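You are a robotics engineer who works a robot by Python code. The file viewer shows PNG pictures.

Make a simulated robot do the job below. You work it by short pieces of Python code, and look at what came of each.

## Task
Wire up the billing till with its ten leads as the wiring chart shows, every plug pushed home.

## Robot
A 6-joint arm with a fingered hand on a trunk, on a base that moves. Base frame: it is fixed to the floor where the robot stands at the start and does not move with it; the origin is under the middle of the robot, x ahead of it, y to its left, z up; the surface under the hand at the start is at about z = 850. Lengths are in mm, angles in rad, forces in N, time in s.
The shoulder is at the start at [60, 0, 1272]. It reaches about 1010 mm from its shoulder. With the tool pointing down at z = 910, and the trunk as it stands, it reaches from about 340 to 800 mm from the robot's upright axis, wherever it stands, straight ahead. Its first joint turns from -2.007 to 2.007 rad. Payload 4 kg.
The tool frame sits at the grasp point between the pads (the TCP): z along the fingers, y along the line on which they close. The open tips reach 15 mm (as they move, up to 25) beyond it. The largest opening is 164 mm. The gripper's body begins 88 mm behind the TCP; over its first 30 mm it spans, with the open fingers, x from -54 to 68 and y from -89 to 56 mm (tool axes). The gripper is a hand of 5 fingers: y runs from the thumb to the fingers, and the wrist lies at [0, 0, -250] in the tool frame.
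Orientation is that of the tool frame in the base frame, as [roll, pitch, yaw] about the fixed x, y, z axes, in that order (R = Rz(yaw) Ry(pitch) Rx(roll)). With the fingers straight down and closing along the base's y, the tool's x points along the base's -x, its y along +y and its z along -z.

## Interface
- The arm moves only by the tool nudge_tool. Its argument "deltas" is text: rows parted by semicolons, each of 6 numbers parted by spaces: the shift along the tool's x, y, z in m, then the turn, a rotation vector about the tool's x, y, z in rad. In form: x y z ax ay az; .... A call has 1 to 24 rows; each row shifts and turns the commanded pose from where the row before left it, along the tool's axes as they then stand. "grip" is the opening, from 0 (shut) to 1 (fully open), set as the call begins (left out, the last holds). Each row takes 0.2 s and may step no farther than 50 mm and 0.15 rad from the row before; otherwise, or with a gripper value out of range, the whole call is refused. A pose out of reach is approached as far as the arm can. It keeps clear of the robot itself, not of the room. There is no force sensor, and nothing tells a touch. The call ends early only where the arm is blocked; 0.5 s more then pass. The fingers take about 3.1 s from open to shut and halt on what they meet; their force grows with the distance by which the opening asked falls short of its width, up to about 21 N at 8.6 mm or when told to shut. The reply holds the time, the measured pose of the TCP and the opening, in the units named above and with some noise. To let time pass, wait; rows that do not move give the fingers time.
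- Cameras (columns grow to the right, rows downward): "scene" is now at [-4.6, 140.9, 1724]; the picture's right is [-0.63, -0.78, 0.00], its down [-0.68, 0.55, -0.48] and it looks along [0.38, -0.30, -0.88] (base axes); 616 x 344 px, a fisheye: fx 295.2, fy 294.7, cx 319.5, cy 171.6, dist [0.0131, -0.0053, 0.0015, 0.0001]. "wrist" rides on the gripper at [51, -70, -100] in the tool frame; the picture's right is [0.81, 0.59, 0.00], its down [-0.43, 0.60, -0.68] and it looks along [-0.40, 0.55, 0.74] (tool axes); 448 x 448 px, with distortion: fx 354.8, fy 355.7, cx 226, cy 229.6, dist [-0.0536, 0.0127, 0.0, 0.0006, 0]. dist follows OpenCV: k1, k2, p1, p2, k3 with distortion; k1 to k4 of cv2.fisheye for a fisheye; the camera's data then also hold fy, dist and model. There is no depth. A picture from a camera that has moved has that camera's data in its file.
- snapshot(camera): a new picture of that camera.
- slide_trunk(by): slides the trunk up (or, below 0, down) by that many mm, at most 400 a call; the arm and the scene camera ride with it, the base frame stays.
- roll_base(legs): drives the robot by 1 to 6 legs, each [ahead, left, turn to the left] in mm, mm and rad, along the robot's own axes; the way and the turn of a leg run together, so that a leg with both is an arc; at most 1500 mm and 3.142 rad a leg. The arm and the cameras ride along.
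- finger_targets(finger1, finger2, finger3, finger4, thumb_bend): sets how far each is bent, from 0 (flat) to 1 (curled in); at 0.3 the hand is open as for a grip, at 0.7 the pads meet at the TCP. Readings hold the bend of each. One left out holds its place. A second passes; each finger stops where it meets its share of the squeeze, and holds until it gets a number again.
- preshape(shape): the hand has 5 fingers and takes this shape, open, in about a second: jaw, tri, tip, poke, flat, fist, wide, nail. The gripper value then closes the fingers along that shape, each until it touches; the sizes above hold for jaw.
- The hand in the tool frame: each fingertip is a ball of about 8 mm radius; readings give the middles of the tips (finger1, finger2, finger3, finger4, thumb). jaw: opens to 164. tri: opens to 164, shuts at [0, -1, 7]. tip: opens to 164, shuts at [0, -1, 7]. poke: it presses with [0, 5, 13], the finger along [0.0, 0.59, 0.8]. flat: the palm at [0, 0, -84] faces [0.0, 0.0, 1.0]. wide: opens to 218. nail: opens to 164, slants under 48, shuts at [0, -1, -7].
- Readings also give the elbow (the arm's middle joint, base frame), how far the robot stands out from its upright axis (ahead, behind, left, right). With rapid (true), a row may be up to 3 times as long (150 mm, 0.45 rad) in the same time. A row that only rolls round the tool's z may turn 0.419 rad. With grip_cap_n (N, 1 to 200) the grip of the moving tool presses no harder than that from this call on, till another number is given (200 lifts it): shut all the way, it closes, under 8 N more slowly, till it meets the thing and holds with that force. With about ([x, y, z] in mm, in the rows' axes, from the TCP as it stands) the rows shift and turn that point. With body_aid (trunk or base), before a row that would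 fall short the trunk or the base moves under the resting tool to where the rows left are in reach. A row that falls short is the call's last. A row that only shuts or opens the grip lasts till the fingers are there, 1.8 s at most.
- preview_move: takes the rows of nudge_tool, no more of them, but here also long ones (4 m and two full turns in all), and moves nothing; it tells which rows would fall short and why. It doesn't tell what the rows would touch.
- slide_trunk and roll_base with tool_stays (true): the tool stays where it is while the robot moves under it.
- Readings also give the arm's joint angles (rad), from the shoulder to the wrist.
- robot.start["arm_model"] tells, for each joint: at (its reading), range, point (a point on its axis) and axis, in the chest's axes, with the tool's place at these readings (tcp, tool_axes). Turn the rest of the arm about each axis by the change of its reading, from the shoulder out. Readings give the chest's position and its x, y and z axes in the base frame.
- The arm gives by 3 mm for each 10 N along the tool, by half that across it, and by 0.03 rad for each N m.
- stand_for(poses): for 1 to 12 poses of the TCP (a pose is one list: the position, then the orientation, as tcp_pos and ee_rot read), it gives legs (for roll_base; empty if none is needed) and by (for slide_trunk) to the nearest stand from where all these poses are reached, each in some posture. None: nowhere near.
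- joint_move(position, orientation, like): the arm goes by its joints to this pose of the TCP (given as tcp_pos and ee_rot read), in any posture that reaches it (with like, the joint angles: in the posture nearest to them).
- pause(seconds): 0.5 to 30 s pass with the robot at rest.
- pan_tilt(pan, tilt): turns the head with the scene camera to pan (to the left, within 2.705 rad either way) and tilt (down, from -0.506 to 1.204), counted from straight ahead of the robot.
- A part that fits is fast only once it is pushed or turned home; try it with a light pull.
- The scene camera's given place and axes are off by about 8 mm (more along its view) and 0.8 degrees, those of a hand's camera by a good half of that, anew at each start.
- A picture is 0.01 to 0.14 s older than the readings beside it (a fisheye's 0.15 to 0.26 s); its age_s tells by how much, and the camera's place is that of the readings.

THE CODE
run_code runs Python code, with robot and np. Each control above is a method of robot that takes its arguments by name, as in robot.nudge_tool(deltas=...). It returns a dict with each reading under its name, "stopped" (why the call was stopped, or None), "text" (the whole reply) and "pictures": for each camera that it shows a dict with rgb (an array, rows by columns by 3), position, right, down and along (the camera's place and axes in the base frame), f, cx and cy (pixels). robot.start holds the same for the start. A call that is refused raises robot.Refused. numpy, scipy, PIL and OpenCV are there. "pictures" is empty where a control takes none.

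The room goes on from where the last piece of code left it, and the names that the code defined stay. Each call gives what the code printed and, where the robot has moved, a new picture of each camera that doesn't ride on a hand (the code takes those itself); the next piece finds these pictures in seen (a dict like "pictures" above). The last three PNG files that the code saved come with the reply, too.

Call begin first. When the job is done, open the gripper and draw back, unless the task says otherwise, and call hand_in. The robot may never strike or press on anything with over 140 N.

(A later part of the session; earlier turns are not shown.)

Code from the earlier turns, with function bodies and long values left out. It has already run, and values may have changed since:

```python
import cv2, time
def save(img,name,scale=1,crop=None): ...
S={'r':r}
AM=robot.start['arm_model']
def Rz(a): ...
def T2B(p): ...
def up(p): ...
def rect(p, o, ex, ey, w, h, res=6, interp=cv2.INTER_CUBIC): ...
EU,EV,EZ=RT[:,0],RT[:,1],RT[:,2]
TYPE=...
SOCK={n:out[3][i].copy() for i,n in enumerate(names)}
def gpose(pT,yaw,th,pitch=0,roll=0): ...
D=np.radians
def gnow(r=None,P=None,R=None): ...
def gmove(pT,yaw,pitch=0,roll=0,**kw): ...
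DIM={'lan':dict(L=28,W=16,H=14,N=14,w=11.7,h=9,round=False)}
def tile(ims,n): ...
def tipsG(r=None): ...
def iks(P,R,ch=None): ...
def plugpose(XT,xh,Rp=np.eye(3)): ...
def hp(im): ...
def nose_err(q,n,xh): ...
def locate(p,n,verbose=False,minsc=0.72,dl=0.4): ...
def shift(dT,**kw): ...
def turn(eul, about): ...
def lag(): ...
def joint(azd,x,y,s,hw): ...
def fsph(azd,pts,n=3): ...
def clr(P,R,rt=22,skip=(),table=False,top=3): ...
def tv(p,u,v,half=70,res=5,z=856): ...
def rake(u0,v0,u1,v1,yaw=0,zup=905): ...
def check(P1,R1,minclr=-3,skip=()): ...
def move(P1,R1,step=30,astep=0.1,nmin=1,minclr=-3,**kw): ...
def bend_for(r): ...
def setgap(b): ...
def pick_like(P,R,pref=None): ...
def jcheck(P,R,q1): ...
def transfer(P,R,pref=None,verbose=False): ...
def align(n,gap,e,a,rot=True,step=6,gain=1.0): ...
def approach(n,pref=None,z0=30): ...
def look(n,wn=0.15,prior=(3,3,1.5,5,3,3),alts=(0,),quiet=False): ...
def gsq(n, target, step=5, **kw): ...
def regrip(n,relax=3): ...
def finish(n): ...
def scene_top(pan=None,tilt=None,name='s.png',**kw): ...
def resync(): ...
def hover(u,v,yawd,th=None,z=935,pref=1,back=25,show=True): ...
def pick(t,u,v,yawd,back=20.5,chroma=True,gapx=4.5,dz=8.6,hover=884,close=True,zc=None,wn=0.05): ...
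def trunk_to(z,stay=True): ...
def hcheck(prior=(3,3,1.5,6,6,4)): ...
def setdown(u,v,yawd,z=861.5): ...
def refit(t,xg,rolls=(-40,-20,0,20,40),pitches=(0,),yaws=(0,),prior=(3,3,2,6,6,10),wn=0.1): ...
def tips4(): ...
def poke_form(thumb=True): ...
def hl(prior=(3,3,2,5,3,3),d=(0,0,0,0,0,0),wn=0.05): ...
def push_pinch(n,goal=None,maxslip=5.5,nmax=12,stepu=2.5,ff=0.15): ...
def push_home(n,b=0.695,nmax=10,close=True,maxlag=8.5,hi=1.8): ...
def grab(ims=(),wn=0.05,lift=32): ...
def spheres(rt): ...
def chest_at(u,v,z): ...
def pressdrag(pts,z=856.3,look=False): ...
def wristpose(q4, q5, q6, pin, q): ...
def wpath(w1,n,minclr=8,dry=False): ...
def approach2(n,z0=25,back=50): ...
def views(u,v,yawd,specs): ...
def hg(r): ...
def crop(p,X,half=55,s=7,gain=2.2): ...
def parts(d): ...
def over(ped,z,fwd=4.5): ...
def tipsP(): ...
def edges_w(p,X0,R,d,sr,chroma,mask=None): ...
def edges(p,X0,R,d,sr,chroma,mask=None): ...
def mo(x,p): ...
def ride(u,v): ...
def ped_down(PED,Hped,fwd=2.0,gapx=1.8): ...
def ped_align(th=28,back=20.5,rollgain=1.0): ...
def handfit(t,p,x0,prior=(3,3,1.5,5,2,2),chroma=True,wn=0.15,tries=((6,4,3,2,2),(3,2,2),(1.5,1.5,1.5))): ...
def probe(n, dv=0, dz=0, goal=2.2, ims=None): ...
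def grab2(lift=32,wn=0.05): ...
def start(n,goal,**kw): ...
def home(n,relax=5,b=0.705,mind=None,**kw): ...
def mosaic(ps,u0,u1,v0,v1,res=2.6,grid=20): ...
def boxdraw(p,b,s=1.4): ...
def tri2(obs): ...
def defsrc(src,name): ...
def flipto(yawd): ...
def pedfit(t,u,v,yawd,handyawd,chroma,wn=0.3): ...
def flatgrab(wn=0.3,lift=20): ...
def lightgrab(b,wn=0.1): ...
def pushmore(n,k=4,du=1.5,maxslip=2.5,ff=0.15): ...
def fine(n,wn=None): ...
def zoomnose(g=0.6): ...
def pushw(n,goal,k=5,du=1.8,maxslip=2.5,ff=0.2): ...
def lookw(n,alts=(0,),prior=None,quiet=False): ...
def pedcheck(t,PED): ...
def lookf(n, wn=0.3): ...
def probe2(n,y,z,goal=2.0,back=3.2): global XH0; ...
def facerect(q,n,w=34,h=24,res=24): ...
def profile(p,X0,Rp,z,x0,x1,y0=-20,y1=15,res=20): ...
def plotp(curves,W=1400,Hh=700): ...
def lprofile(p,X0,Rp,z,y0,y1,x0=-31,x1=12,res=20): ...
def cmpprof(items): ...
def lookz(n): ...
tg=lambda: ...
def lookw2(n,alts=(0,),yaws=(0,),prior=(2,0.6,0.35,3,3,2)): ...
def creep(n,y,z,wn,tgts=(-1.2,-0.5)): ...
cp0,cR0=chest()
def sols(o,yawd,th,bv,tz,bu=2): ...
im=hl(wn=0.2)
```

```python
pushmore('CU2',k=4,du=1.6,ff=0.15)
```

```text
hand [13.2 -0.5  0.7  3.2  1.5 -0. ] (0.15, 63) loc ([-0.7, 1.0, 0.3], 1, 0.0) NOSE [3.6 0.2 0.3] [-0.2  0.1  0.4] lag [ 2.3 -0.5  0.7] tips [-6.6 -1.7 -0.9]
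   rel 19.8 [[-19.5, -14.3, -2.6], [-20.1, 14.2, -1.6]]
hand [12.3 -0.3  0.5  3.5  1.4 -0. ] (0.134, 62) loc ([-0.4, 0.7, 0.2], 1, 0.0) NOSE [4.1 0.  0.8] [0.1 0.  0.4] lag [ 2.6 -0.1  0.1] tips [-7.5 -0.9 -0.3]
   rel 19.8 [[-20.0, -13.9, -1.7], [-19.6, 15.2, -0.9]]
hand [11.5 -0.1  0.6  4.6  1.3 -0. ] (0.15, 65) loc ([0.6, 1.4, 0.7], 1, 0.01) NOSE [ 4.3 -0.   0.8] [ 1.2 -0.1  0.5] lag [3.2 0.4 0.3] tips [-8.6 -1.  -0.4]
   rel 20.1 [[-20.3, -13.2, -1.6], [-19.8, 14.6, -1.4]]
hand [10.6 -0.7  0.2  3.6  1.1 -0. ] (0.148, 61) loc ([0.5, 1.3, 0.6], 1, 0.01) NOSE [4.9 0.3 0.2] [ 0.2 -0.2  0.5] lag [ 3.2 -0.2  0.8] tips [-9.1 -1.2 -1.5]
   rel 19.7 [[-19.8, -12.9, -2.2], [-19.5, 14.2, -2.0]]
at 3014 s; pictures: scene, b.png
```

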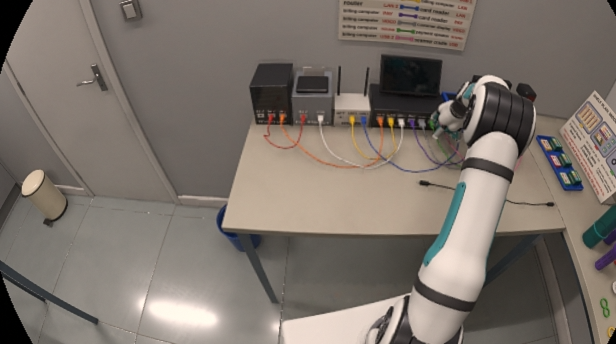

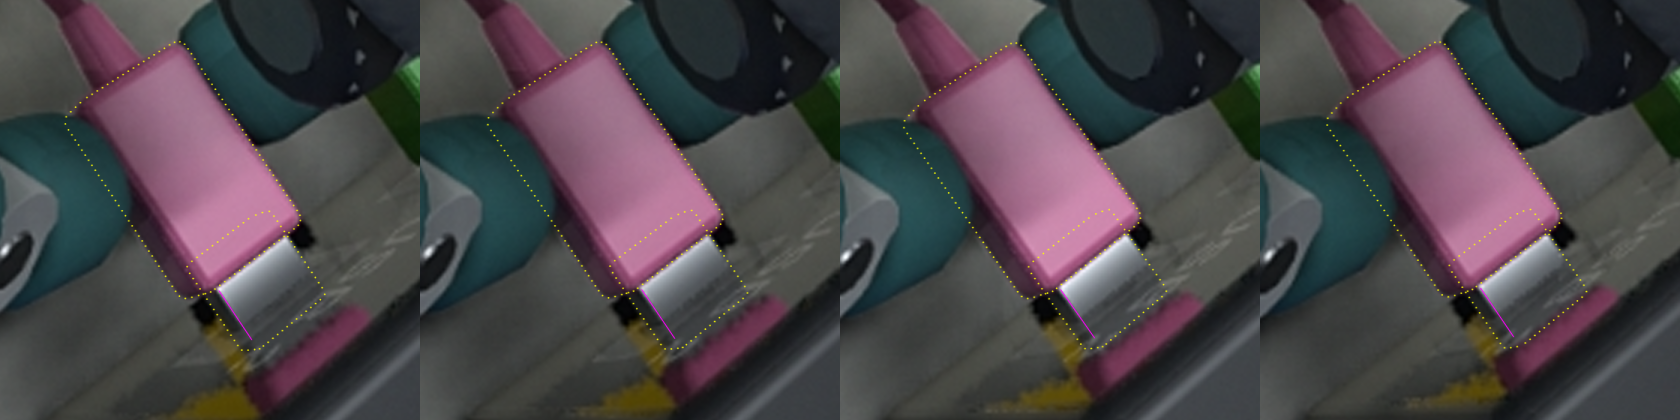

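```python
home('CU2',relax=7,b=0.70,mind=2.8)
```

```text
hand [23.  -1.8 -0.1  3.9  0.9 -0.4] (0.126, 92) loc ([-0.2, 1.7, -0.3], 3, 0.1) NOSE [5.  0.4 0.2] [ 0.8 -0.5 -0. ] lag [ 0.5 -2.   0.9] tips [-1.6 -1.   1.9] 36.8
hand [35.5  0.4  0.6  0.8 -0.9  0. ] (0.136, 121) loc ([0.3, 1.3, -0.6], 4, 0.05) NOSE [5.1 0.4 0.2] [ 0.4 -1.  -0. ] lag [-1.1 -2.1  1.4] tips [0.5 0.4 0.8] 39.5
hand [35.5  0.2  0.4  2.2 -2.8  0. ] (0.116, 122) loc ([0.4, 1.3, -0.6], 4, 0.05) NOSE [4.9 0.4 0.1] [ 1.9 -3.  -0. ] lag [-1.  -2.2  1.5] tips [-2.3 -0.7 -2.8] 17.5
hand [33.5  1.2 -1.6 -2.8 -0.4  0. ] (0.299, 28) loc ([-0.2, 1.4, -0.1], 4, 0.05) NOSE [ 5.7 -1.1 -0.5] [-3.1 -0.5  0. ] lag [ 0.4 -0.6  1.5] tips [-3.9 -0.2 -3.5] 16.5
0
at 3024 s; pictures: scene, a.png, b.png
```

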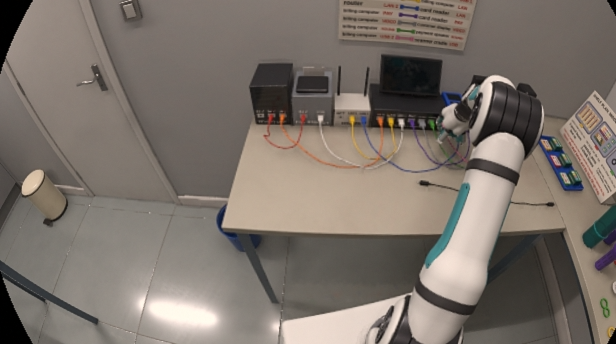

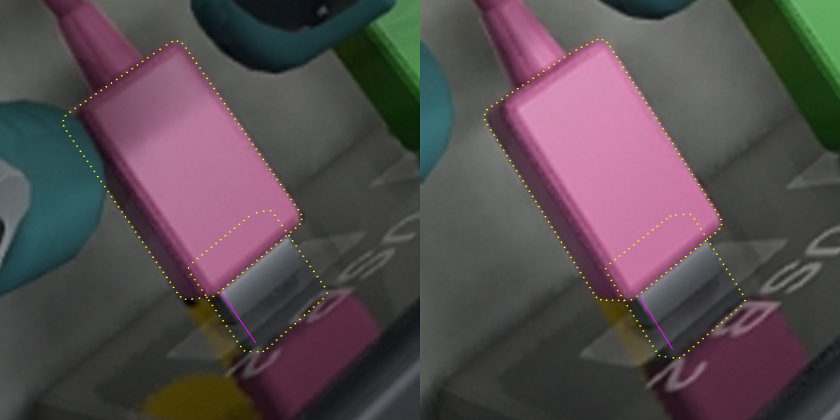

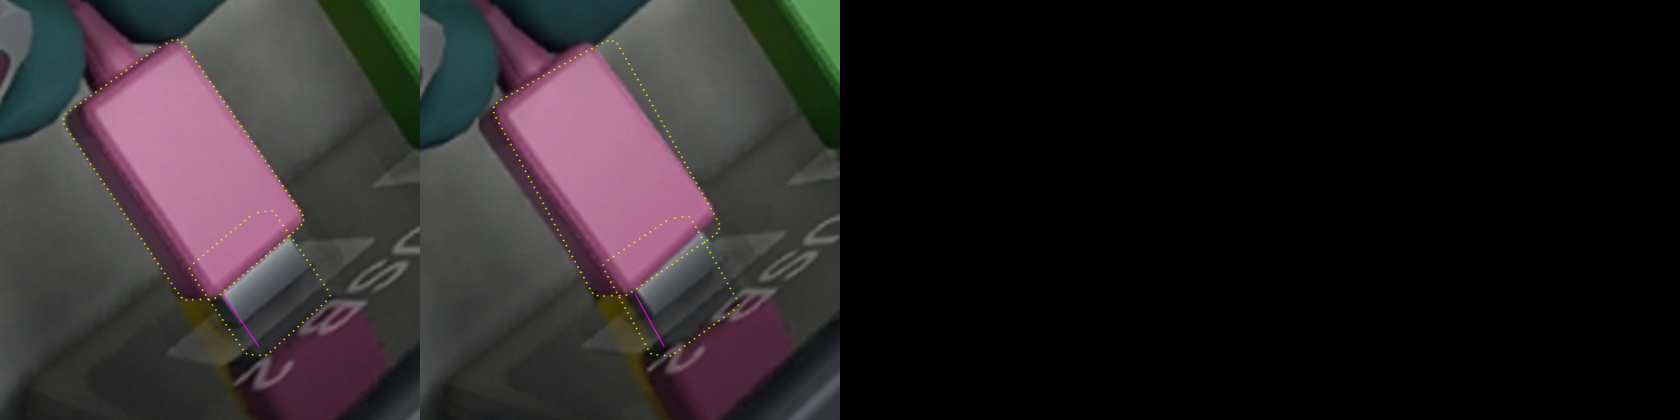

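```python
S['depth']=5.0
e,a=lookw2('CU2',alts=(0,),yaws=(0,2,4),prior=(2,1.5,1,3,3,2)); save(S['im'],'a.png',0.7); print(tipsP())
```

```text
hand [32.7  1.5 -1.2  4.2 -1.9  0. ] (0.113, 120) loc ([-0.2, 1.4, -0.1], 4, 0.05) NOSE [4.9 0.4 0.1] [ 3.9 -1.9 -0. ] lag [ 0.4 -0.6  1.5] tips [-3.9 -0.2 -3.5] 16.5
[[-36.8, -7.3, -1.5], [-36.6, 9.2, -0.7]]
at 3025 s; pictures: scene, a.png
```

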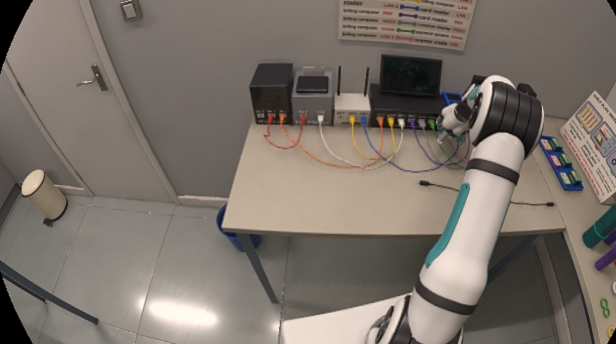

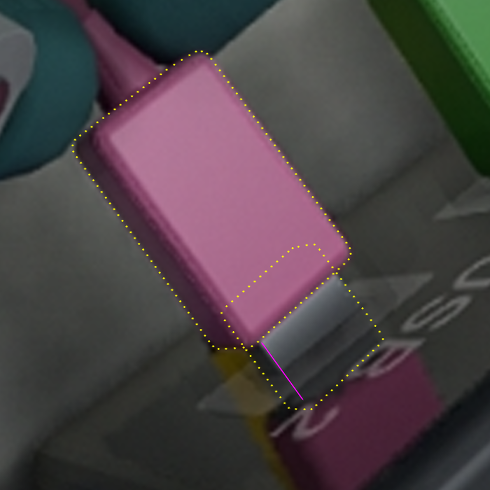

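```python
def push2(n,k=5,du0=2.5,maxlag=8.5,hi=1.8):
    t=TYPE[n]; d=DIM[t]; N=d['N']; ims=[]; hm=0; e,a=S['e'],S['a']
    for i in range(k):
        tg=tipsG().mean(0); over_=tg[2]-S['xh'][2]
        du=2 if hm else du0
        dz=np.clip(0.6-D(a[1]+0.8)*32*0.7,-1.0,1.6); dz=min(dz,max(hi-over_,0.3)); dv=np.clip(D(a[0])*32*0.6,-1.3,1.3)
        if a[1]<-3.5 and not hm: du=1.5
        shift([du,dv,dz],step=2,minclr=-5); e,a=lookw2(n,(0,2.2,4.4) if not hm else (0,),(-2.5,0,2.5),prior=(2,1.5,1,3,3,2)); ims.append(S['im'])
        if e[0]>N-0.7: hm+=1
        lg=lag()[0][0]-S['lag0'][0]
        if hm>=3 or (hm>=2 and lg>6) or lg>maxlag or S['xh'][0]<d['L']-7 or S['st'][2]<35: break
    save(tile([cv2.resize(i,(420,420),interpolation=cv2.INTER_AREA) for i in ims[-8:]],4),'b.png'); return hm
shift([0.5,1.3,0.8],step=2,minclr=-5); e,a=lookw2('CU2',alts=(0,),yaws=(0,2,4),prior=(2,1.5,1,3,3,2))
print(push2('CU2',k=7))
```

```text
hand [32.3 -0.1 -1.6  2.  -1.  -0. ] (0.116, 117) loc ([-0.2, 1.9, -1.4], 4, 0.07) NOSE [4.9 0.4 0.3] [ 1.7 -1.1 -0. ] lag [ 0.6 -1.2  1.6] tips [-3.9 -0.2 -3.5] 16.5
hand [31.3 -0.8 -2.1  1.  -0.7  0. ] (0.104, 114) loc ([0.1, 0.7, -0.7], 4, 0.08) NOSE [4.9 0.4 0.2] [ 0.7 -0.7 -0. ] lag [ 2.1 -1.5  1.8] tips [-5.  -1.2 -3.3] 18.4
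hand [29.2 -0.8 -3.1  1.1  0.1 -0. ] (0.111, 108) loc ([0.1, 0.5, -1.7], 4, 0.08) NOSE [4.9 0.3 0.1] [ 0.9  0.1 -0. ] lag [ 2.5 -1.2  1.3] tips [-6.4 -1.3 -3.2] 17.3
hand [28.3 -0.4 -2.9 -1.1  1.2  0. ] (0.118, 105) loc ([-0.0, 1.0, 0.2], 3, 0.03) NOSE [5.4 0.3 0.2] [-1.4  1.4 -0. ] lag [ 3.6 -0.9  1.3] tips [-5.6  1.  -1.8] 18.2
hand [29.5 -0.5 -2.4 -0.9  1.2 -0.1] (0.128, 102) loc ([-0.3, 1.0, 0.2], 3, 0.08) NOSE [ 9.  -0.   0.3] [-1.2  1.4 -0. ] lag [ 3.6 -1.1  1.5] tips [-4.5  0.8 -2. ] 18.9
hand [28.9  0.2 -1.9  0.6  0.1 -0.1] (0.129, 101) loc ([0.2, 1.3, 0.3], 3, 0.12) NOSE [9.4 0.3 0.1] [ 0.4  0.4 -0. ] lag [ 4.6 -0.8  2.1] tips [-5.3  0.8 -2.2] 18.9
hand [27.3  0.1 -2.3  0.7  0.2 -0.1] (0.121, 103) loc ([0.4, 1.0, -0.4], 3, 0.14) NOSE [9.4 0.2 0.2] [ 0.5  0.5 -0. ] lag [ 5.1 -0.6  1.7] tips [-6.8  1.  -2.4] 18.0
3
at 3033 s; pictures: scene, b.png
```

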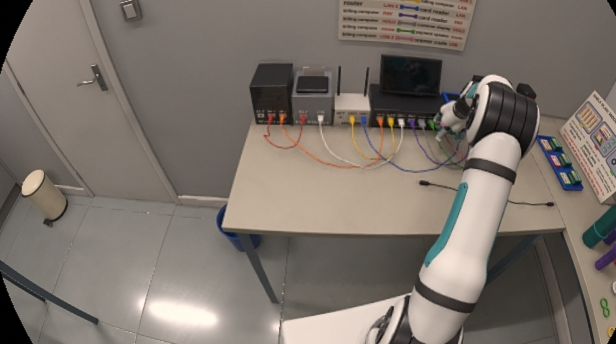

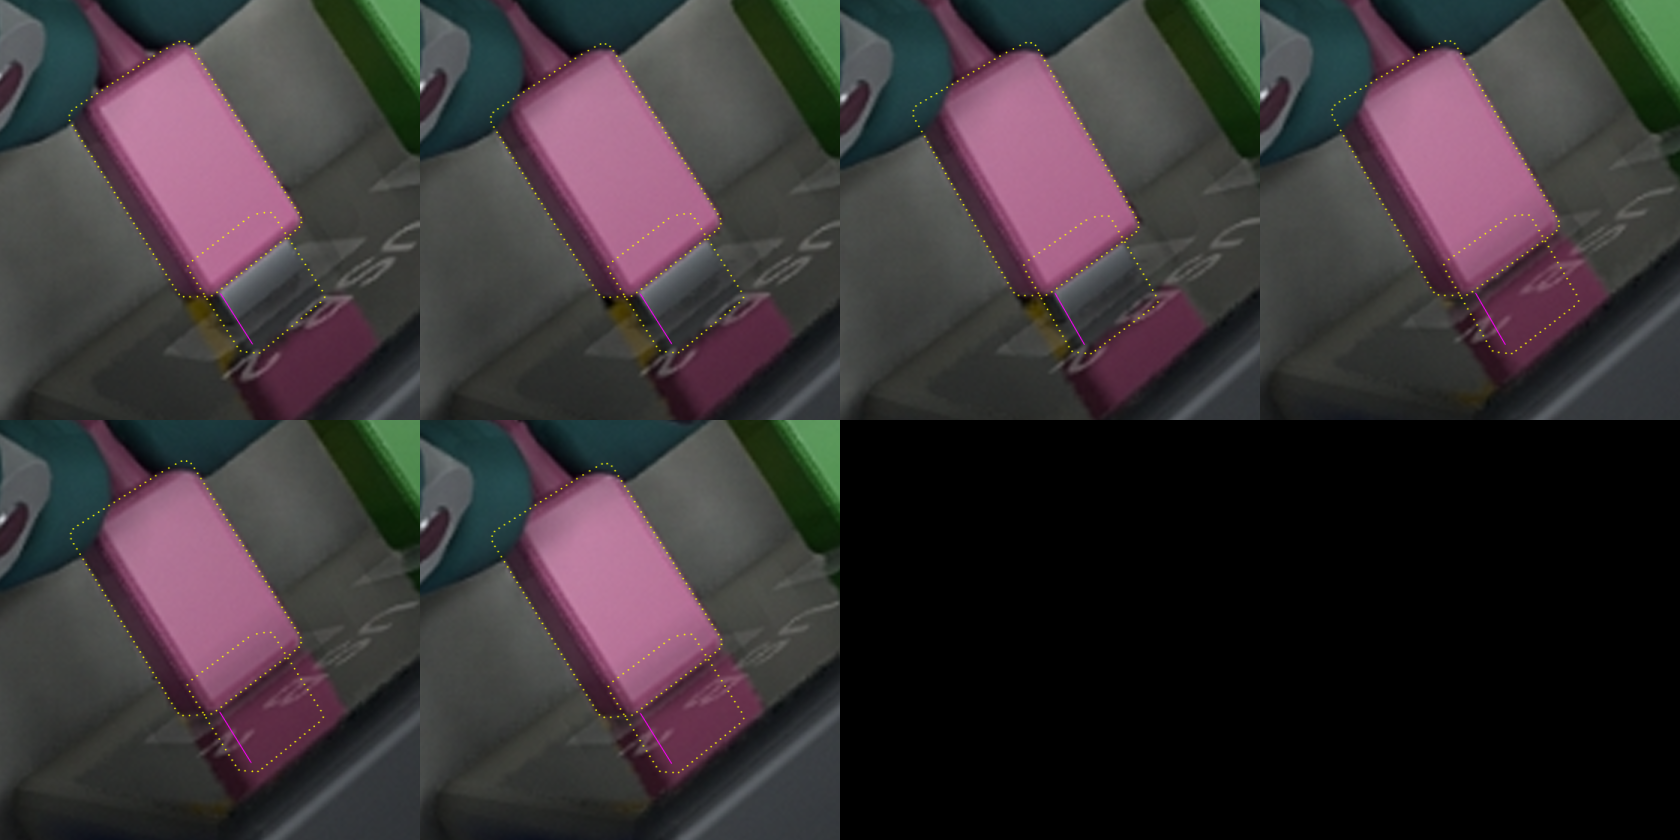

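```python
finish('CU2'); shift([-50,0,10]); trunk_to(1170); resync()
S['th']=D(28); gmove([600,-330,1020],0,step=40)
scene_top(u0=350,u1=850,v0=-520,v1=620,res=1.3); print(gnow(),S['r']['joint angles'])
```

```text
hand [34.8 -0.7 -7.9  0.6  0.1  0.1] (0.152, 109) loc ([-0.2, 0.5, -0.5], 3, 0.09) NOSE [9.5 0.3 0.2] [ 0.3 -0.  -0. ] lag [-0.5 -1.7  1.4] tips [ 0.9 -0.   0.6] 35.3
FINAL depth 9.5 of 9.1
(array([ 599.767, -332.067, 1019.989]), array([-0.299, -0.166,  0.286])) [1.114, 0.728, 0.0, 1.347, 0.524, 0.803, 1.962]
at 3048 s; pictures: scene, c.png, s.png
```

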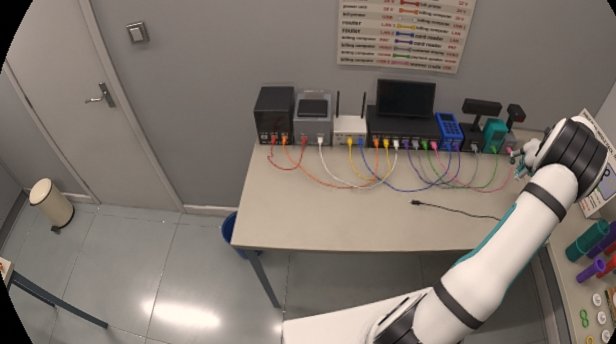

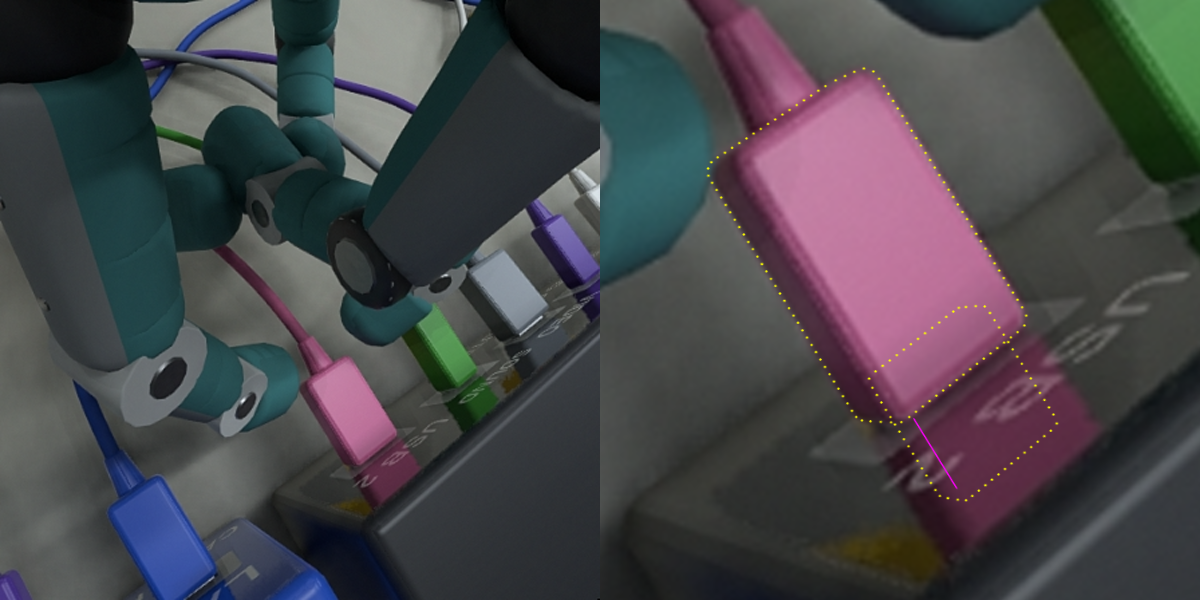

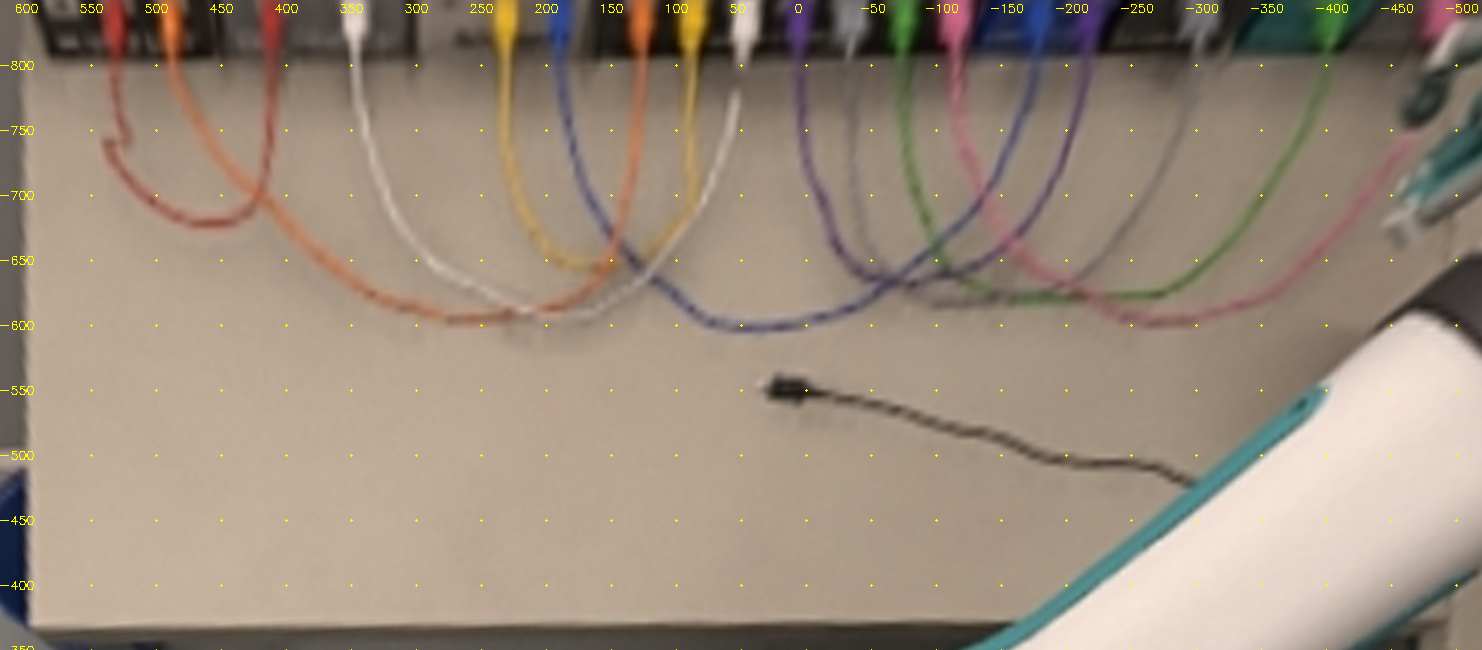

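```python
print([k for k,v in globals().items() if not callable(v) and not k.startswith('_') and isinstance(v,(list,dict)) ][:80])
print(S['r']['stands out'], robot.start['stands out'] if 'stands out' in robot.start else None)
for bv in (250,300,350,500,700,760):
    print('base',bv)
    print(' pick',sols([548,2,859],84,30,bv,1170))
    print(' mid',sols([600,480,915],70,32,bv,1170))
    print(' pre',sols([690,560,915],35,32,bv,1070))
    print(' ins',sols([775,554,896],0,32,bv,1070))
p=S['sc']
im=rect(p,T2B([200,600,0]),-EV,-EU,1800,1800,0.5).copy()
for u in range(-600,1100,100):
    for v in range(-200,1500,100):
        cv2.circle(im,(int((1500-v)*0.5),int((1100-u)*0.5)),1,(255,255,0),-1)
    cv2.putText(im,str(u),(2,int((1100-u)*0.5)),0,0.4,(255,255,0),1)
for v in range(-200,1500,100): cv2.putText(im,str(v),(int((1500-v)*0.5)-10,12),0,0.35,(255,255,0),1)
save(im,'a.png')
```

```text
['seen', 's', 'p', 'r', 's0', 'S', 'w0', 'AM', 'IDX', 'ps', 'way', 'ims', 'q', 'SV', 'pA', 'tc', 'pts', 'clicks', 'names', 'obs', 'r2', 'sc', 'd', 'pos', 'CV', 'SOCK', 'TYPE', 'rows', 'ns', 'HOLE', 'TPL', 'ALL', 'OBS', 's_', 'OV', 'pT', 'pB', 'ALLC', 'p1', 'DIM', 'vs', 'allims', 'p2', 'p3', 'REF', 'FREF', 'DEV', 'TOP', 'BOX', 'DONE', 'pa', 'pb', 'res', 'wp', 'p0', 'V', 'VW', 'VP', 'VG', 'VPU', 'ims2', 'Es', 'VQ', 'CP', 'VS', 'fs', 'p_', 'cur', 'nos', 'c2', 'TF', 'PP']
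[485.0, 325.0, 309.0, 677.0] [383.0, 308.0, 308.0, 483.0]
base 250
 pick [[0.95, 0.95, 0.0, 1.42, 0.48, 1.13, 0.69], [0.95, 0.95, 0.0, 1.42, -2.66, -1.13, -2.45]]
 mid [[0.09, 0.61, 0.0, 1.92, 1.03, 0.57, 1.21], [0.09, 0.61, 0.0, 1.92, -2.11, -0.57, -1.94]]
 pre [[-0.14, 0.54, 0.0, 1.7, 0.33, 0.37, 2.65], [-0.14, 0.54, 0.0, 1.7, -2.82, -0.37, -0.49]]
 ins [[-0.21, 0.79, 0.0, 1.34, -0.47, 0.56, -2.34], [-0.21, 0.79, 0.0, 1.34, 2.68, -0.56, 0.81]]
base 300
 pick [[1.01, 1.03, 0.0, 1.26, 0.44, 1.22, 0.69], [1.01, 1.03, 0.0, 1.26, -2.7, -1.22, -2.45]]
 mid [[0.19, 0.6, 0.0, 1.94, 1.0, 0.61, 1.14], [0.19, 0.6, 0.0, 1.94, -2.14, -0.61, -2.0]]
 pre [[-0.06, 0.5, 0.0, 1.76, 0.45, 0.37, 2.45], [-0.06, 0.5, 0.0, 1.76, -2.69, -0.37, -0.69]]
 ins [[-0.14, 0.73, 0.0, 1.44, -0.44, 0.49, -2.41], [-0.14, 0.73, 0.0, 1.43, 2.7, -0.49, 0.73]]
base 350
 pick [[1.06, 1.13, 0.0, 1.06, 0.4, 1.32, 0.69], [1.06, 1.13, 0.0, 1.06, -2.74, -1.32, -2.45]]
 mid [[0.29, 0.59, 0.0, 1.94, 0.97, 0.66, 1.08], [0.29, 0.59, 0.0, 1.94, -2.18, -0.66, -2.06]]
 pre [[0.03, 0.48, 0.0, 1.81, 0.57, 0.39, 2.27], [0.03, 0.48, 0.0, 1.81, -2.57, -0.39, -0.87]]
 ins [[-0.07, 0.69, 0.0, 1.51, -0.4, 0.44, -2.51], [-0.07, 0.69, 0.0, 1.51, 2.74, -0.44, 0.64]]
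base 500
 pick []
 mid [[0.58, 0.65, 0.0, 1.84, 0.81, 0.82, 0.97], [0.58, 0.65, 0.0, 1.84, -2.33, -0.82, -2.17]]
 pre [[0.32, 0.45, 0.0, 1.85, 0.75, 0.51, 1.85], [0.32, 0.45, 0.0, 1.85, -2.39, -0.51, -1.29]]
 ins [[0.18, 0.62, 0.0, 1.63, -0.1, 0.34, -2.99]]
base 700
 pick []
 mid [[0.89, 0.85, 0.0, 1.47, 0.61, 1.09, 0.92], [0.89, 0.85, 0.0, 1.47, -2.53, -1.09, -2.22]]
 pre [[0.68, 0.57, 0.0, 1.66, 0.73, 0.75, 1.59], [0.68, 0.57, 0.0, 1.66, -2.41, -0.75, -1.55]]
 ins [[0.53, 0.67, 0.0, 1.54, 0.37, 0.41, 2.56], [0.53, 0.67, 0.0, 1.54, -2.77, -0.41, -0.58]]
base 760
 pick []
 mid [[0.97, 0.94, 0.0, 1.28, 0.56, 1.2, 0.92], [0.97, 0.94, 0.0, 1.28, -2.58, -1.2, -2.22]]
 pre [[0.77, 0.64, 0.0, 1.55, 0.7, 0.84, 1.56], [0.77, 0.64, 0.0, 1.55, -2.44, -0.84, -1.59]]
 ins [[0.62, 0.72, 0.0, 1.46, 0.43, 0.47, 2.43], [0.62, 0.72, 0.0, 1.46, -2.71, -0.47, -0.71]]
at 3048 s; pictures: a.png
```

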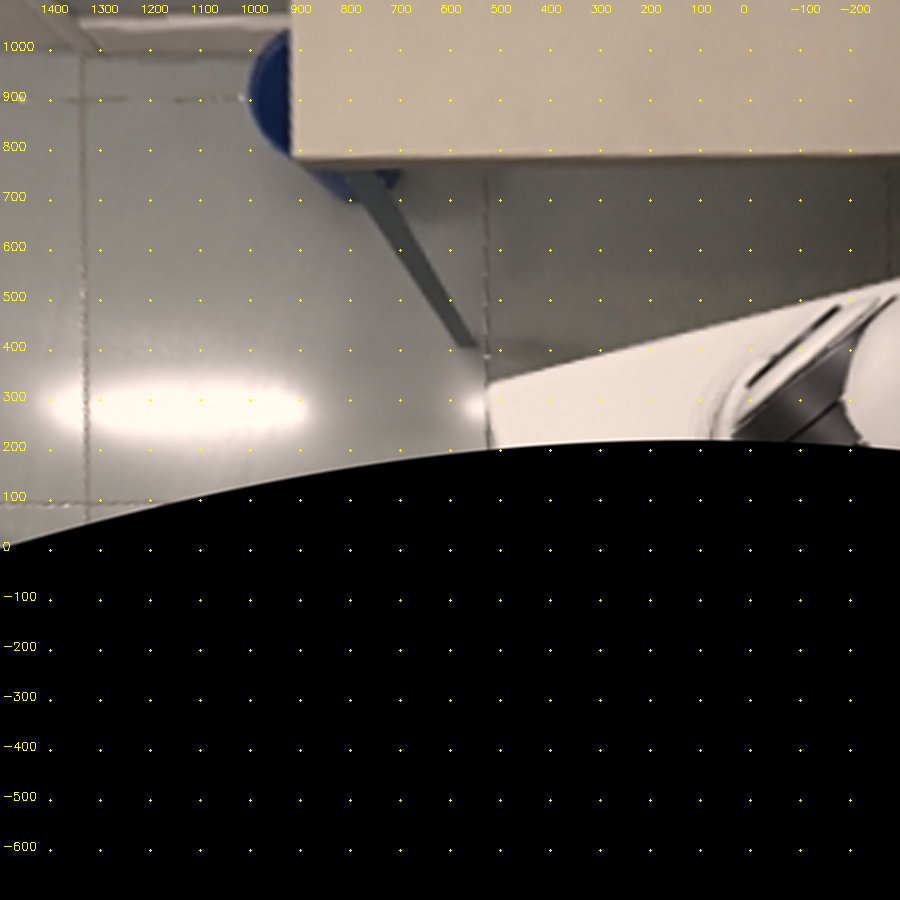

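```python
print([clr(*gpose(np.array([800-20,554,894.3]),0,D(th)),14) for th in (32,34)])
S['th']=D(32)
transfer(*gpose(np.array([545,-120,980]),D(84),S['th']),1)
ride(2,250); print(gnow())
hover(549.5,22,83,32,z=935,show=False)
save(tv(S['p'],550,10,70,5),'a.png')
```

```text
[[(2.6, 'f1', 'P24'), (5.7, 'cam', 'P'), (7.4, 'f1', 'P24c')], [(2.5, 'f1', 'P24'), (7.2, 'f1', 'P24c'), (10.3, 'cam', 'P')]]
to [0.97 0.76 0.   1.42 0.46 1.33 0.76] (127.2, 'c2', 'table') 980 
base (array([  7.119, 248.589]), -0.003) [0.97, 0.764, 0.0, 1.421, 0.463, 1.333, 0.759]
(array([551.016, -12.696, 979.346]), array([84.04 , -0.234,  0.286]))
clear at pick [(6.2, 'c2', 'table'), (6.2, 'c3', 'table')]
to [0.96 0.81 0.   1.46 0.48 1.24 0.73] (82.2, 'c2', 'table') 935
at 3055 s; pictures: scene, a.png
```

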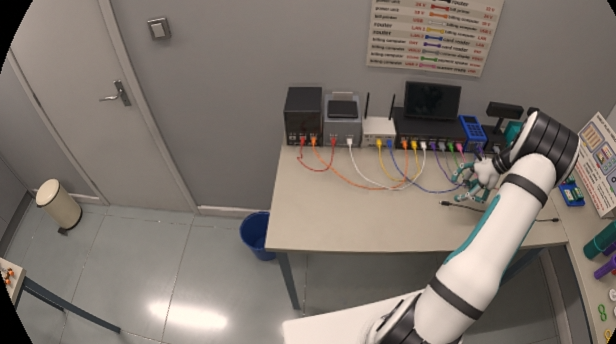

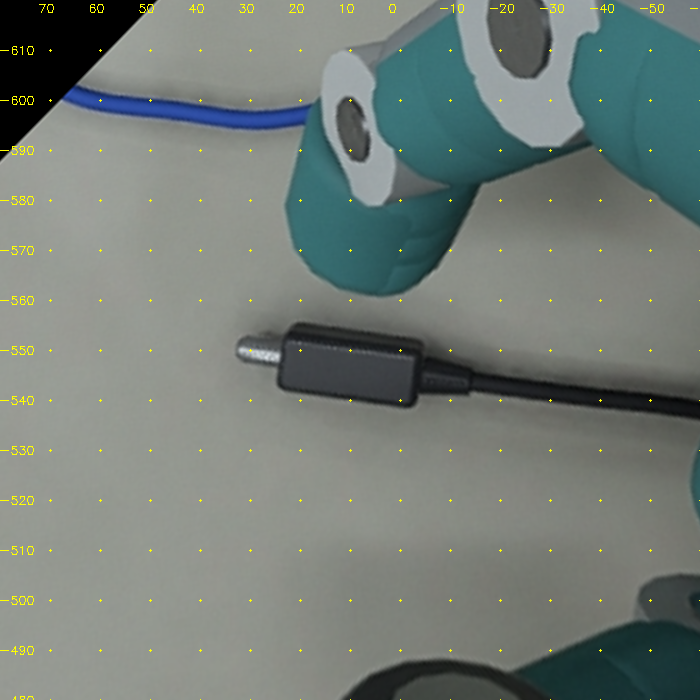

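```python
S['th']=D(33.5)
pick('bar',549.5,23.5,83,back=20.5,dz=8.3,gapx=2.2,close=False,chroma=False,wn=0.3)
```

```text
table [548.9  22.8 856.1  82.1   0.    0.1] (132, 0.156)
low [ 20.    0.  -16.    0.1   0.    0. ] (114, 0.186, 65)
down 858.9 [21.2  0.2 -3.7 -0.5  0.   0. ] (131, 0.19, 72) [[0.8, -16.9, 1.7], [0.3, 16.0, 1.5]]
at 3062 s; pictures: scene, b.png
```

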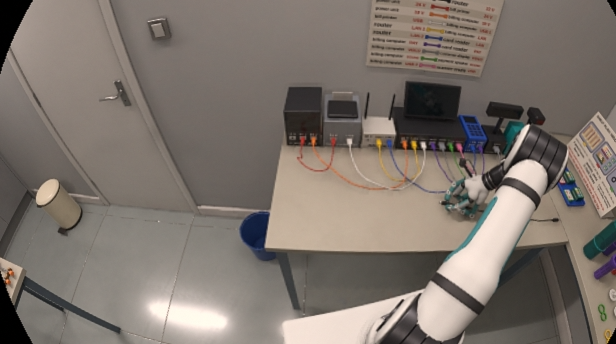

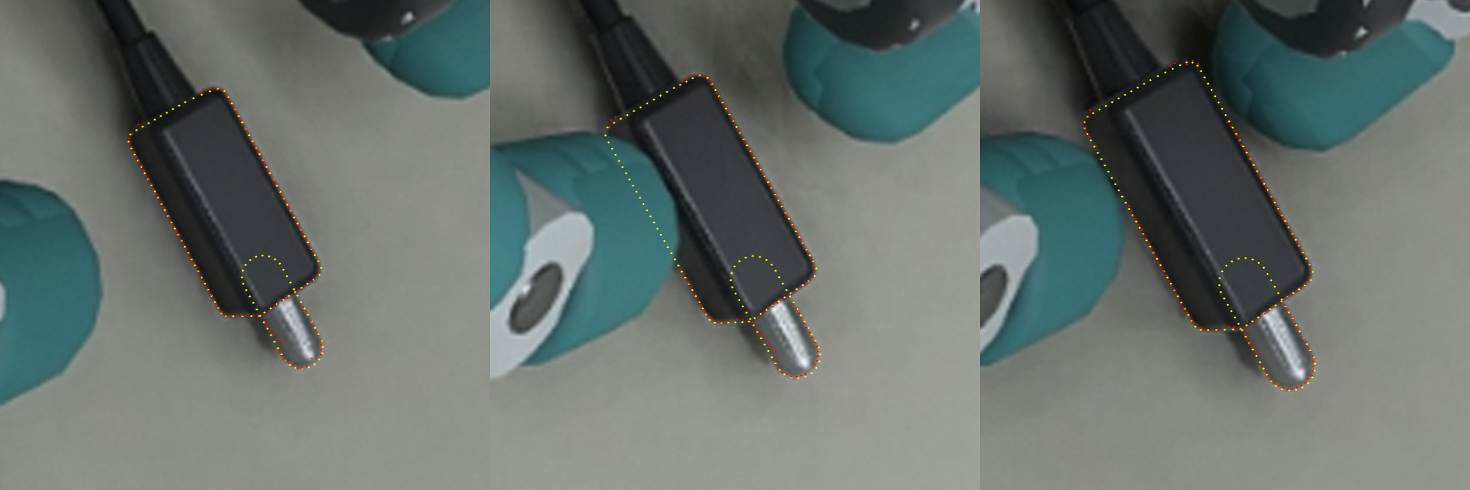

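```python
shift(Rz(D(82))@np.array([0,1.4,-1.6]),step=2); S['xh'][1]-=1.4; S['xh'][2]+=1.6; im=hl(wn=0.3); print(tipsP()); save(im,'b.png',0.8)
```

```text
hand [20.9 -1.5 -2.2  0.5  1.7  1.7] (0.17, 80) [[-1.1, -17.1, 1.5], [0.5, 16.3, 1.6]] tips over centre 3.1 gap 33.4 z 858.7
[[-22.2, -15.3, 3.5], [-20.3, 18.1, 2.6]]
at 3064 s; pictures: scene, b.png
```

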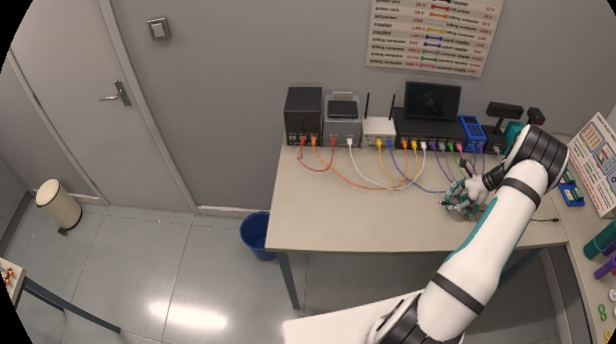

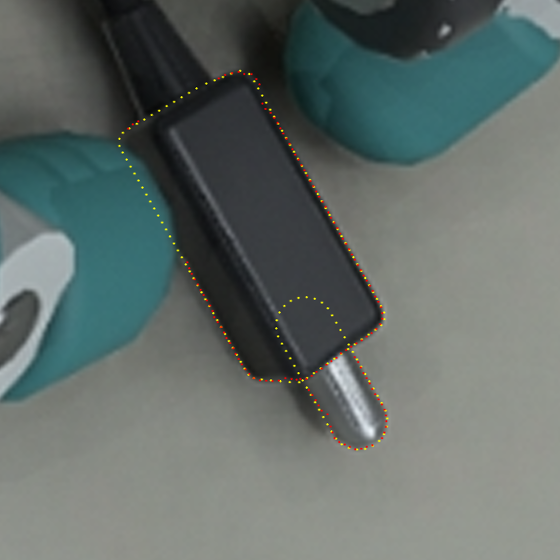

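```python
grab2(24,0.3)
```

```text
refit [16.7 -3.  -4.  -6.5  5.   1.5] (103, 0.136, 60) [[-6.1, -11.0, 0.4], [-4.4, 11.7, -0.0]]
[[-22.1, -10.5, 2.8], [-22.9, 12.2, 1.7]]
at 3070 s; pictures: scene, a.png
```

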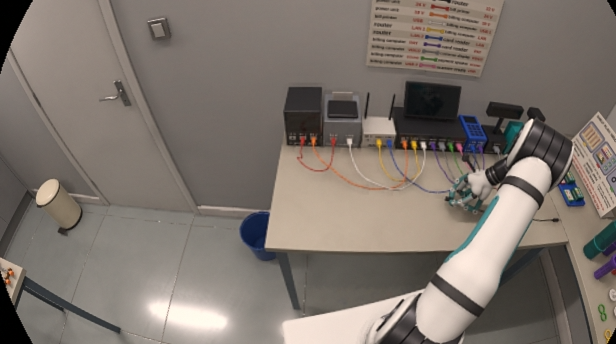

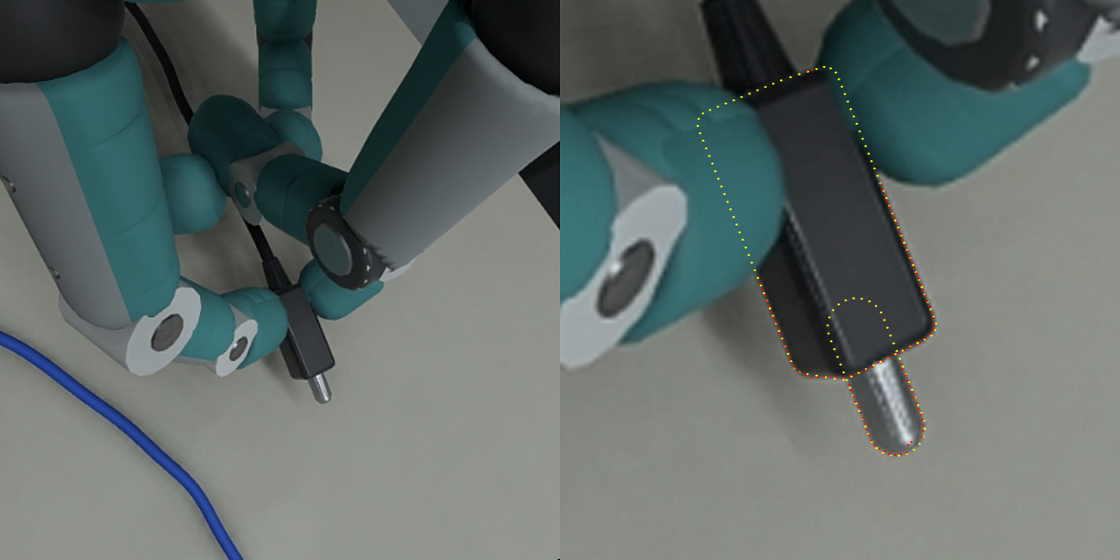

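```python
gmove([535,80,890],D(98),step=10,astep=0.04); hl(wn=0.3)
gmove([495,300,895],D(100),step=14,astep=0.04); hl(wn=0.3)
gmove([500,480,900],D(90),step=14,astep=0.04); im=hl(wn=0.3); print(S['r']['joint angles'])
save(np.hstack([cv2.resize(up(S['p']),(700,700)),im]),'a.png',0.75)
```

```text
hand [16.7 -3.  -4.  -6.7  4.8  1.6] (0.125, 60) [[-6.1, -11.0, 0.4], [-4.4, 11.7, -0.0]] tips over centre 2.3 gap 22.8 z 890.6
hand [16.8 -3.  -3.9 -6.5  4.7  1.6] (0.128, 59) [[-6.1, -11.0, 0.4], [-4.4, 11.7, -0.0]] tips over centre 2.3 gap 22.8 z 894.2
hand [16.8 -2.9 -4.1 -6.3  4.6  1.4] (0.127, 59) [[-6.1, -11.0, 0.4], [-4.4, 11.7, -0.0]] tips over centre 2.5 gap 22.8 z 900.0
[0.087, 0.548, 0.0, 2.098, 1.044, 0.686, 0.838]
at 3081 s; pictures: scene, a.png
```

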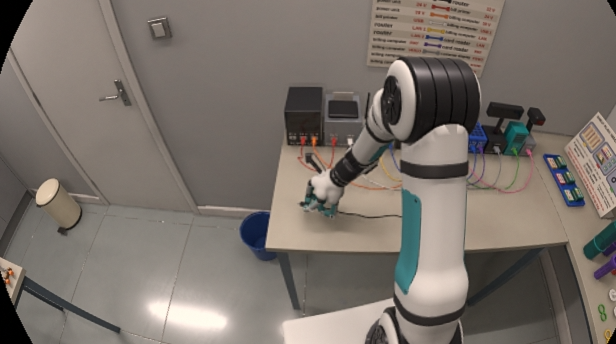

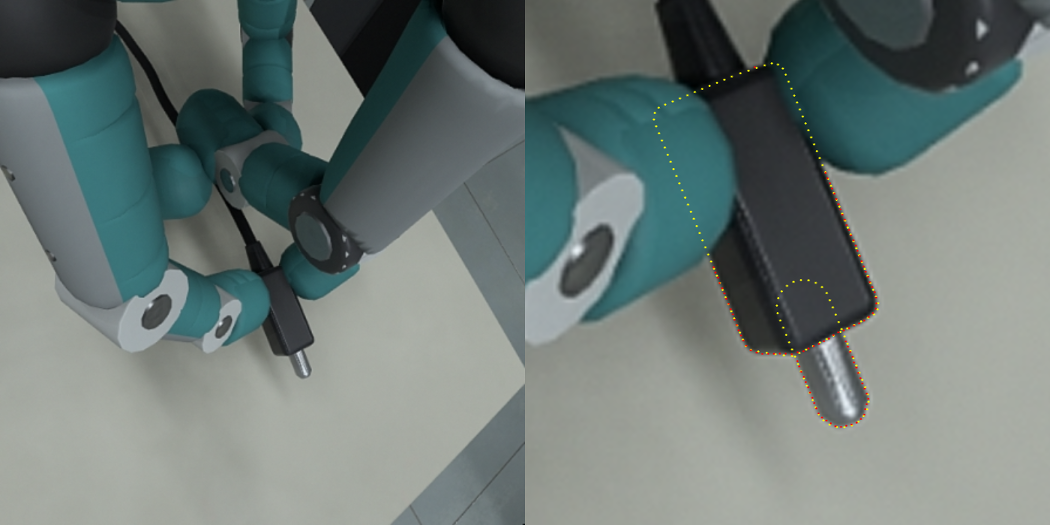

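```python
print([ (j['range']) for j in AM['joints']] if 'joints' in AM else AM.keys())
xh=S['xh'].copy(); xh[5]=0
for bv in (170,200,250):
  for tz in (1060,1100):
    ch=(T2B([5,bv,0])+[1,1.5,tz],cR0); print(bv,tz)
    for dx,dz in ((-60,25),(-30,0),(0,0)):
        print('   ',[s.round(2).tolist() for s in iks(*plugpose(SOCK['P12']+[dx,0,dz],xh),ch)])
    print('   sq',[s.round(2).tolist() for s in iks(*gpose(SOCK['P12']+[-35,0,0],0,S['th']),ch)])
    print('   pre',[s.round(2).tolist() for s in iks(*gpose(np.array([670,590,920]),D(40),S['th']),ch)],[s.round(2).tolist() for s in iks(*gpose(np.array([670,590,920]),D(10),S['th']),ch)])
```

```text
dict_keys(['at', 'range', 'point', 'axis', 'slides', 'tcp', 'tool_axes'])
170 1060
    [[-0.37, 0.67, 0.0, 1.48, 2.44, -0.49, 1.05], [-0.37, 0.67, 0.0, 1.48, -0.7, 0.49, -2.1]]
    [[-0.34, 0.77, 0.0, 1.38, 2.46, -0.48, 1.0], [-0.34, 0.77, 0.0, 1.38, -0.68, 0.48, -2.14]]
    [[-0.31, 0.85, 0.0, 1.25, 2.54, -0.51, 0.9], [-0.31, 0.85, 0.0, 1.25, -0.6, 0.51, -2.24]]
   sq [[-0.33, 0.85, 0.0, 1.21, 2.61, -0.64, 0.94], [-0.33, 0.85, 0.0, 1.21, -0.53, 0.64, -2.2]]
   pre [[-0.31, 0.59, 0.0, 1.59, 0.2, 0.39, 2.84]] [[-0.44, 0.63, 0.0, 1.53, 2.58, -0.53, 0.93], [-0.44, 0.63, 0.0, 1.53, -0.56, 0.53, -2.21]]
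170 1100
    [[-0.37, 0.73, 0.0, 1.49, 2.35, -0.44, 1.15], [-0.37, 0.73, 0.0, 1.49, -0.8, 0.44, -1.99]]
    [[-0.34, 0.84, 0.0, 1.38, 2.38, -0.43, 1.1], [-0.34, 0.84, 0.0, 1.38, -0.77, 0.43, -2.04]]
    [[-0.31, 0.9, 0.0, 1.25, 2.47, -0.46, 0.98], [-0.31, 0.9, 0.0, 1.25, -0.67, 0.46, -2.16]]
   sq [[-0.33, 0.91, 0.0, 1.22, 2.56, -0.59, 1.0], [-0.33, 0.91, 0.0, 1.22, -0.58, 0.59, -2.14]]
   pre [[-0.31, 0.65, 0.0, 1.6, 0.25, 0.32, 2.79]] [[-0.44, 0.69, 0.0, 1.54, 2.5, -0.47, 1.02], [-0.44, 0.69, 0.0, 1.54, -0.64, 0.47, -2.12]]
200 1060
    [[-0.32, 0.63, 0.0, 1.55, 2.43, -0.45, 1.03], [-0.32, 0.63, 0.0, 1.55, -0.71, 0.45, -2.11]]
    [[-0.3, 0.73, 0.0, 1.45, 2.45, -0.43, 0.99], [-0.3, 0.73, 0.0, 1.45, -0.69, 0.43, -2.15]]
    [[-0.27, 0.8, 0.0, 1.33, 2.54, -0.46, 0.88], [-0.27, 0.8, 0.0, 1.33, -0.6, 0.46, -2.26]]
   sq [[-0.3, 0.8, 0.0, 1.3, 2.6, -0.59, 0.93], [-0.3, 0.8, 0.0, 1.3, -0.54, 0.59, -2.21]]
   pre [[-0.26, 0.56, 0.0, 1.65, 0.28, 0.37, 2.73], [-0.26, 0.56, 0.0, 1.65, -2.86, -0.37, -0.42]] [[-0.4, 0.58, 0.0, 1.61, -0.56, 0.49, -2.23], [-0.39, 0.58, 0.0, 1.6, 2.58, -0.49, 0.91]]
200 1100
    [[-0.32, 0.69, 0.0, 1.56, 2.32, -0.4, 1.15], [-0.32, 0.69, 0.0, 1.56, -0.82, 0.4, -1.99]]
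    [[-0.3, 0.79, 0.0, 1.46, 2.35, -0.39, 1.1], [-0.3, 0.79, 0.0, 1.46, -0.79, 0.39, -2.04]]
    [[-0.27, 0.86, 0.0, 1.33, 2.46, -0.41, 0.97], [-0.27, 0.86, 0.0, 1.33, -0.69, 0.41, -2.17]]
   sq [[-0.3, 0.86, 0.0, 1.3, 2.55, -0.54, 0.99], [-0.3, 0.86, 0.0, 1.3, -0.59, 0.54, -2.15]]
   pre [[-0.26, 0.62, 0.0, 1.66, 0.35, 0.3, 2.65], [-0.26, 0.62, 0.0, 1.66, -2.79, -0.3, -0.49]] [[-0.39, 0.64, 0.0, 1.62, 2.49, -0.43, 1.01], [-0.4, 0.64, 0.0, 1.62, -0.65, 0.43, -2.13]]
250 1060
    [[-0.25, 0.57, 0.0, 1.66, 2.43, -0.38, 0.99], [-0.25, 0.57, 0.0, 1.66, -0.71, 0.38, -2.16]]
    [[-0.23, 0.67, 0.0, 1.56, 2.45, -0.36, 0.95], [-0.23, 0.67, 0.0, 1.56, -0.69, 0.36, -2.19]]
    [[-0.2, 0.74, 0.0, 1.44, 2.55, -0.39, 0.83], [-0.2, 0.74, 0.0, 1.44, -0.6, 0.39, -2.31]]
   sq [[-0.23, 0.74, 0.0, 1.41, 2.61, -0.52, 0.88], [-0.23, 0.74, 0.0, 1.41, -0.53, 0.52, -2.26]]
   pre [[-0.18, 0.5, 0.0, 1.74, 0.42, 0.36, 2.53], [-0.18, 0.5, 0.0, 1.74, -2.73, -0.36, -0.61]] [[-0.32, 0.51, 0.0, 1.72, -0.55, 0.42, -2.29], [-0.32, 0.51, 0.0, 1.72, 2.59, -0.42, 0.85]]
250 1100
    [[-0.25, 0.63, 0.0, 1.67, 2.28, -0.32, 1.14], [-0.25, 0.63, 0.0, 1.67, -0.86, 0.32, -2.0]]
    [[-0.23, 0.74, 0.0, 1.56, 2.31, -0.31, 1.09], [-0.23, 0.74, 0.0, 1.56, -0.83, 0.31, -2.05]]
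    [[-0.2, 0.8, 0.0, 1.44, 2.44, -0.34, 0.94], [-0.2, 0.8, 0.0, 1.44, -0.7, 0.34, -2.2]]
   sq [[-0.23, 0.8, 0.0, 1.42, 2.54, -0.46, 0.96], [-0.23, 0.8, 0.0, 1.42, -0.6, 0.46, -2.18]]
   pre [[-0.18, 0.57, 0.0, 1.75, 0.52, 0.29, 2.42], [-0.18, 0.57, 0.0, 1.75, -2.62, -0.29, -0.72]] [[-0.32, 0.58, 0.0, 1.73, 2.48, -0.36, 0.97], [-0.32, 0.58, 0.0, 1.73, -0.66, 0.36, -2.17]]
at 3081 s; pictures: none, as the robot has not moved
```

```python
gmove([560,555,915],D(70),step=12,astep=0.04)
gmove([660,585,922],D(40),step=12,astep=0.04); hl(wn=0.3)
trunk_to(1060); resync(); print(S['r']['joint angles'])
flipto(12); im=hl(wn=0.3)
save(np.hstack([cv2.resize(up(S['p']),(700,700)),im]),'a.png',0.75)
```

```text
hand [16.8 -2.8 -3.8 -5.7  4.6  1.7] (0.125, 59) [[-6.1, -11.0, 0.4], [-4.4, 11.7, -0.0]] tips over centre 2.2 gap 22.8 z 921.6
[-0.19, 0.473, 0.0, 1.768, 0.422, 0.358, 2.525]
from [0.422 0.358 2.525] target [-0.32  0.48  0.    1.76  2.62 -0.4   0.79]
end [-0.26  0.43  0.    1.95  0.55 -0.06  2.4 ] [ 37. -12. -10.] (47.9, 'c3', 'table') 5
[-0.257, 0.431, 0.0, 1.951, 0.522, -0.058, 2.424] None
end [-0.29  0.44  0.    1.91  2.   -0.12  1.13] [27. -9. -5.] (48.0, 'c3', 'table') 12
[-0.288, 0.44, 0.0, 1.908, 1.983, -0.12, 1.147] None
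end [-0.32  0.48  0.    1.76  2.62 -0.4   0.79] [12. -0. -0.] (56.2, 'c3', 'table') 8
[-0.323, 0.485, 0.0, 1.754, 2.608, -0.398, 0.801] None
(array([660.002, 585.46 , 921.73 ]), array([12.078, -0.052, -0.229]))
hand [16.9 -2.9 -3.1 -5.   4.   0.2] (0.156, 59) [[-6.1, -11.0, 0.4], [-4.4, 11.7, -0.0]] tips over centre 1.7 gap 22.8 z 921.3
at 3097 s; pictures: scene, a.png
```

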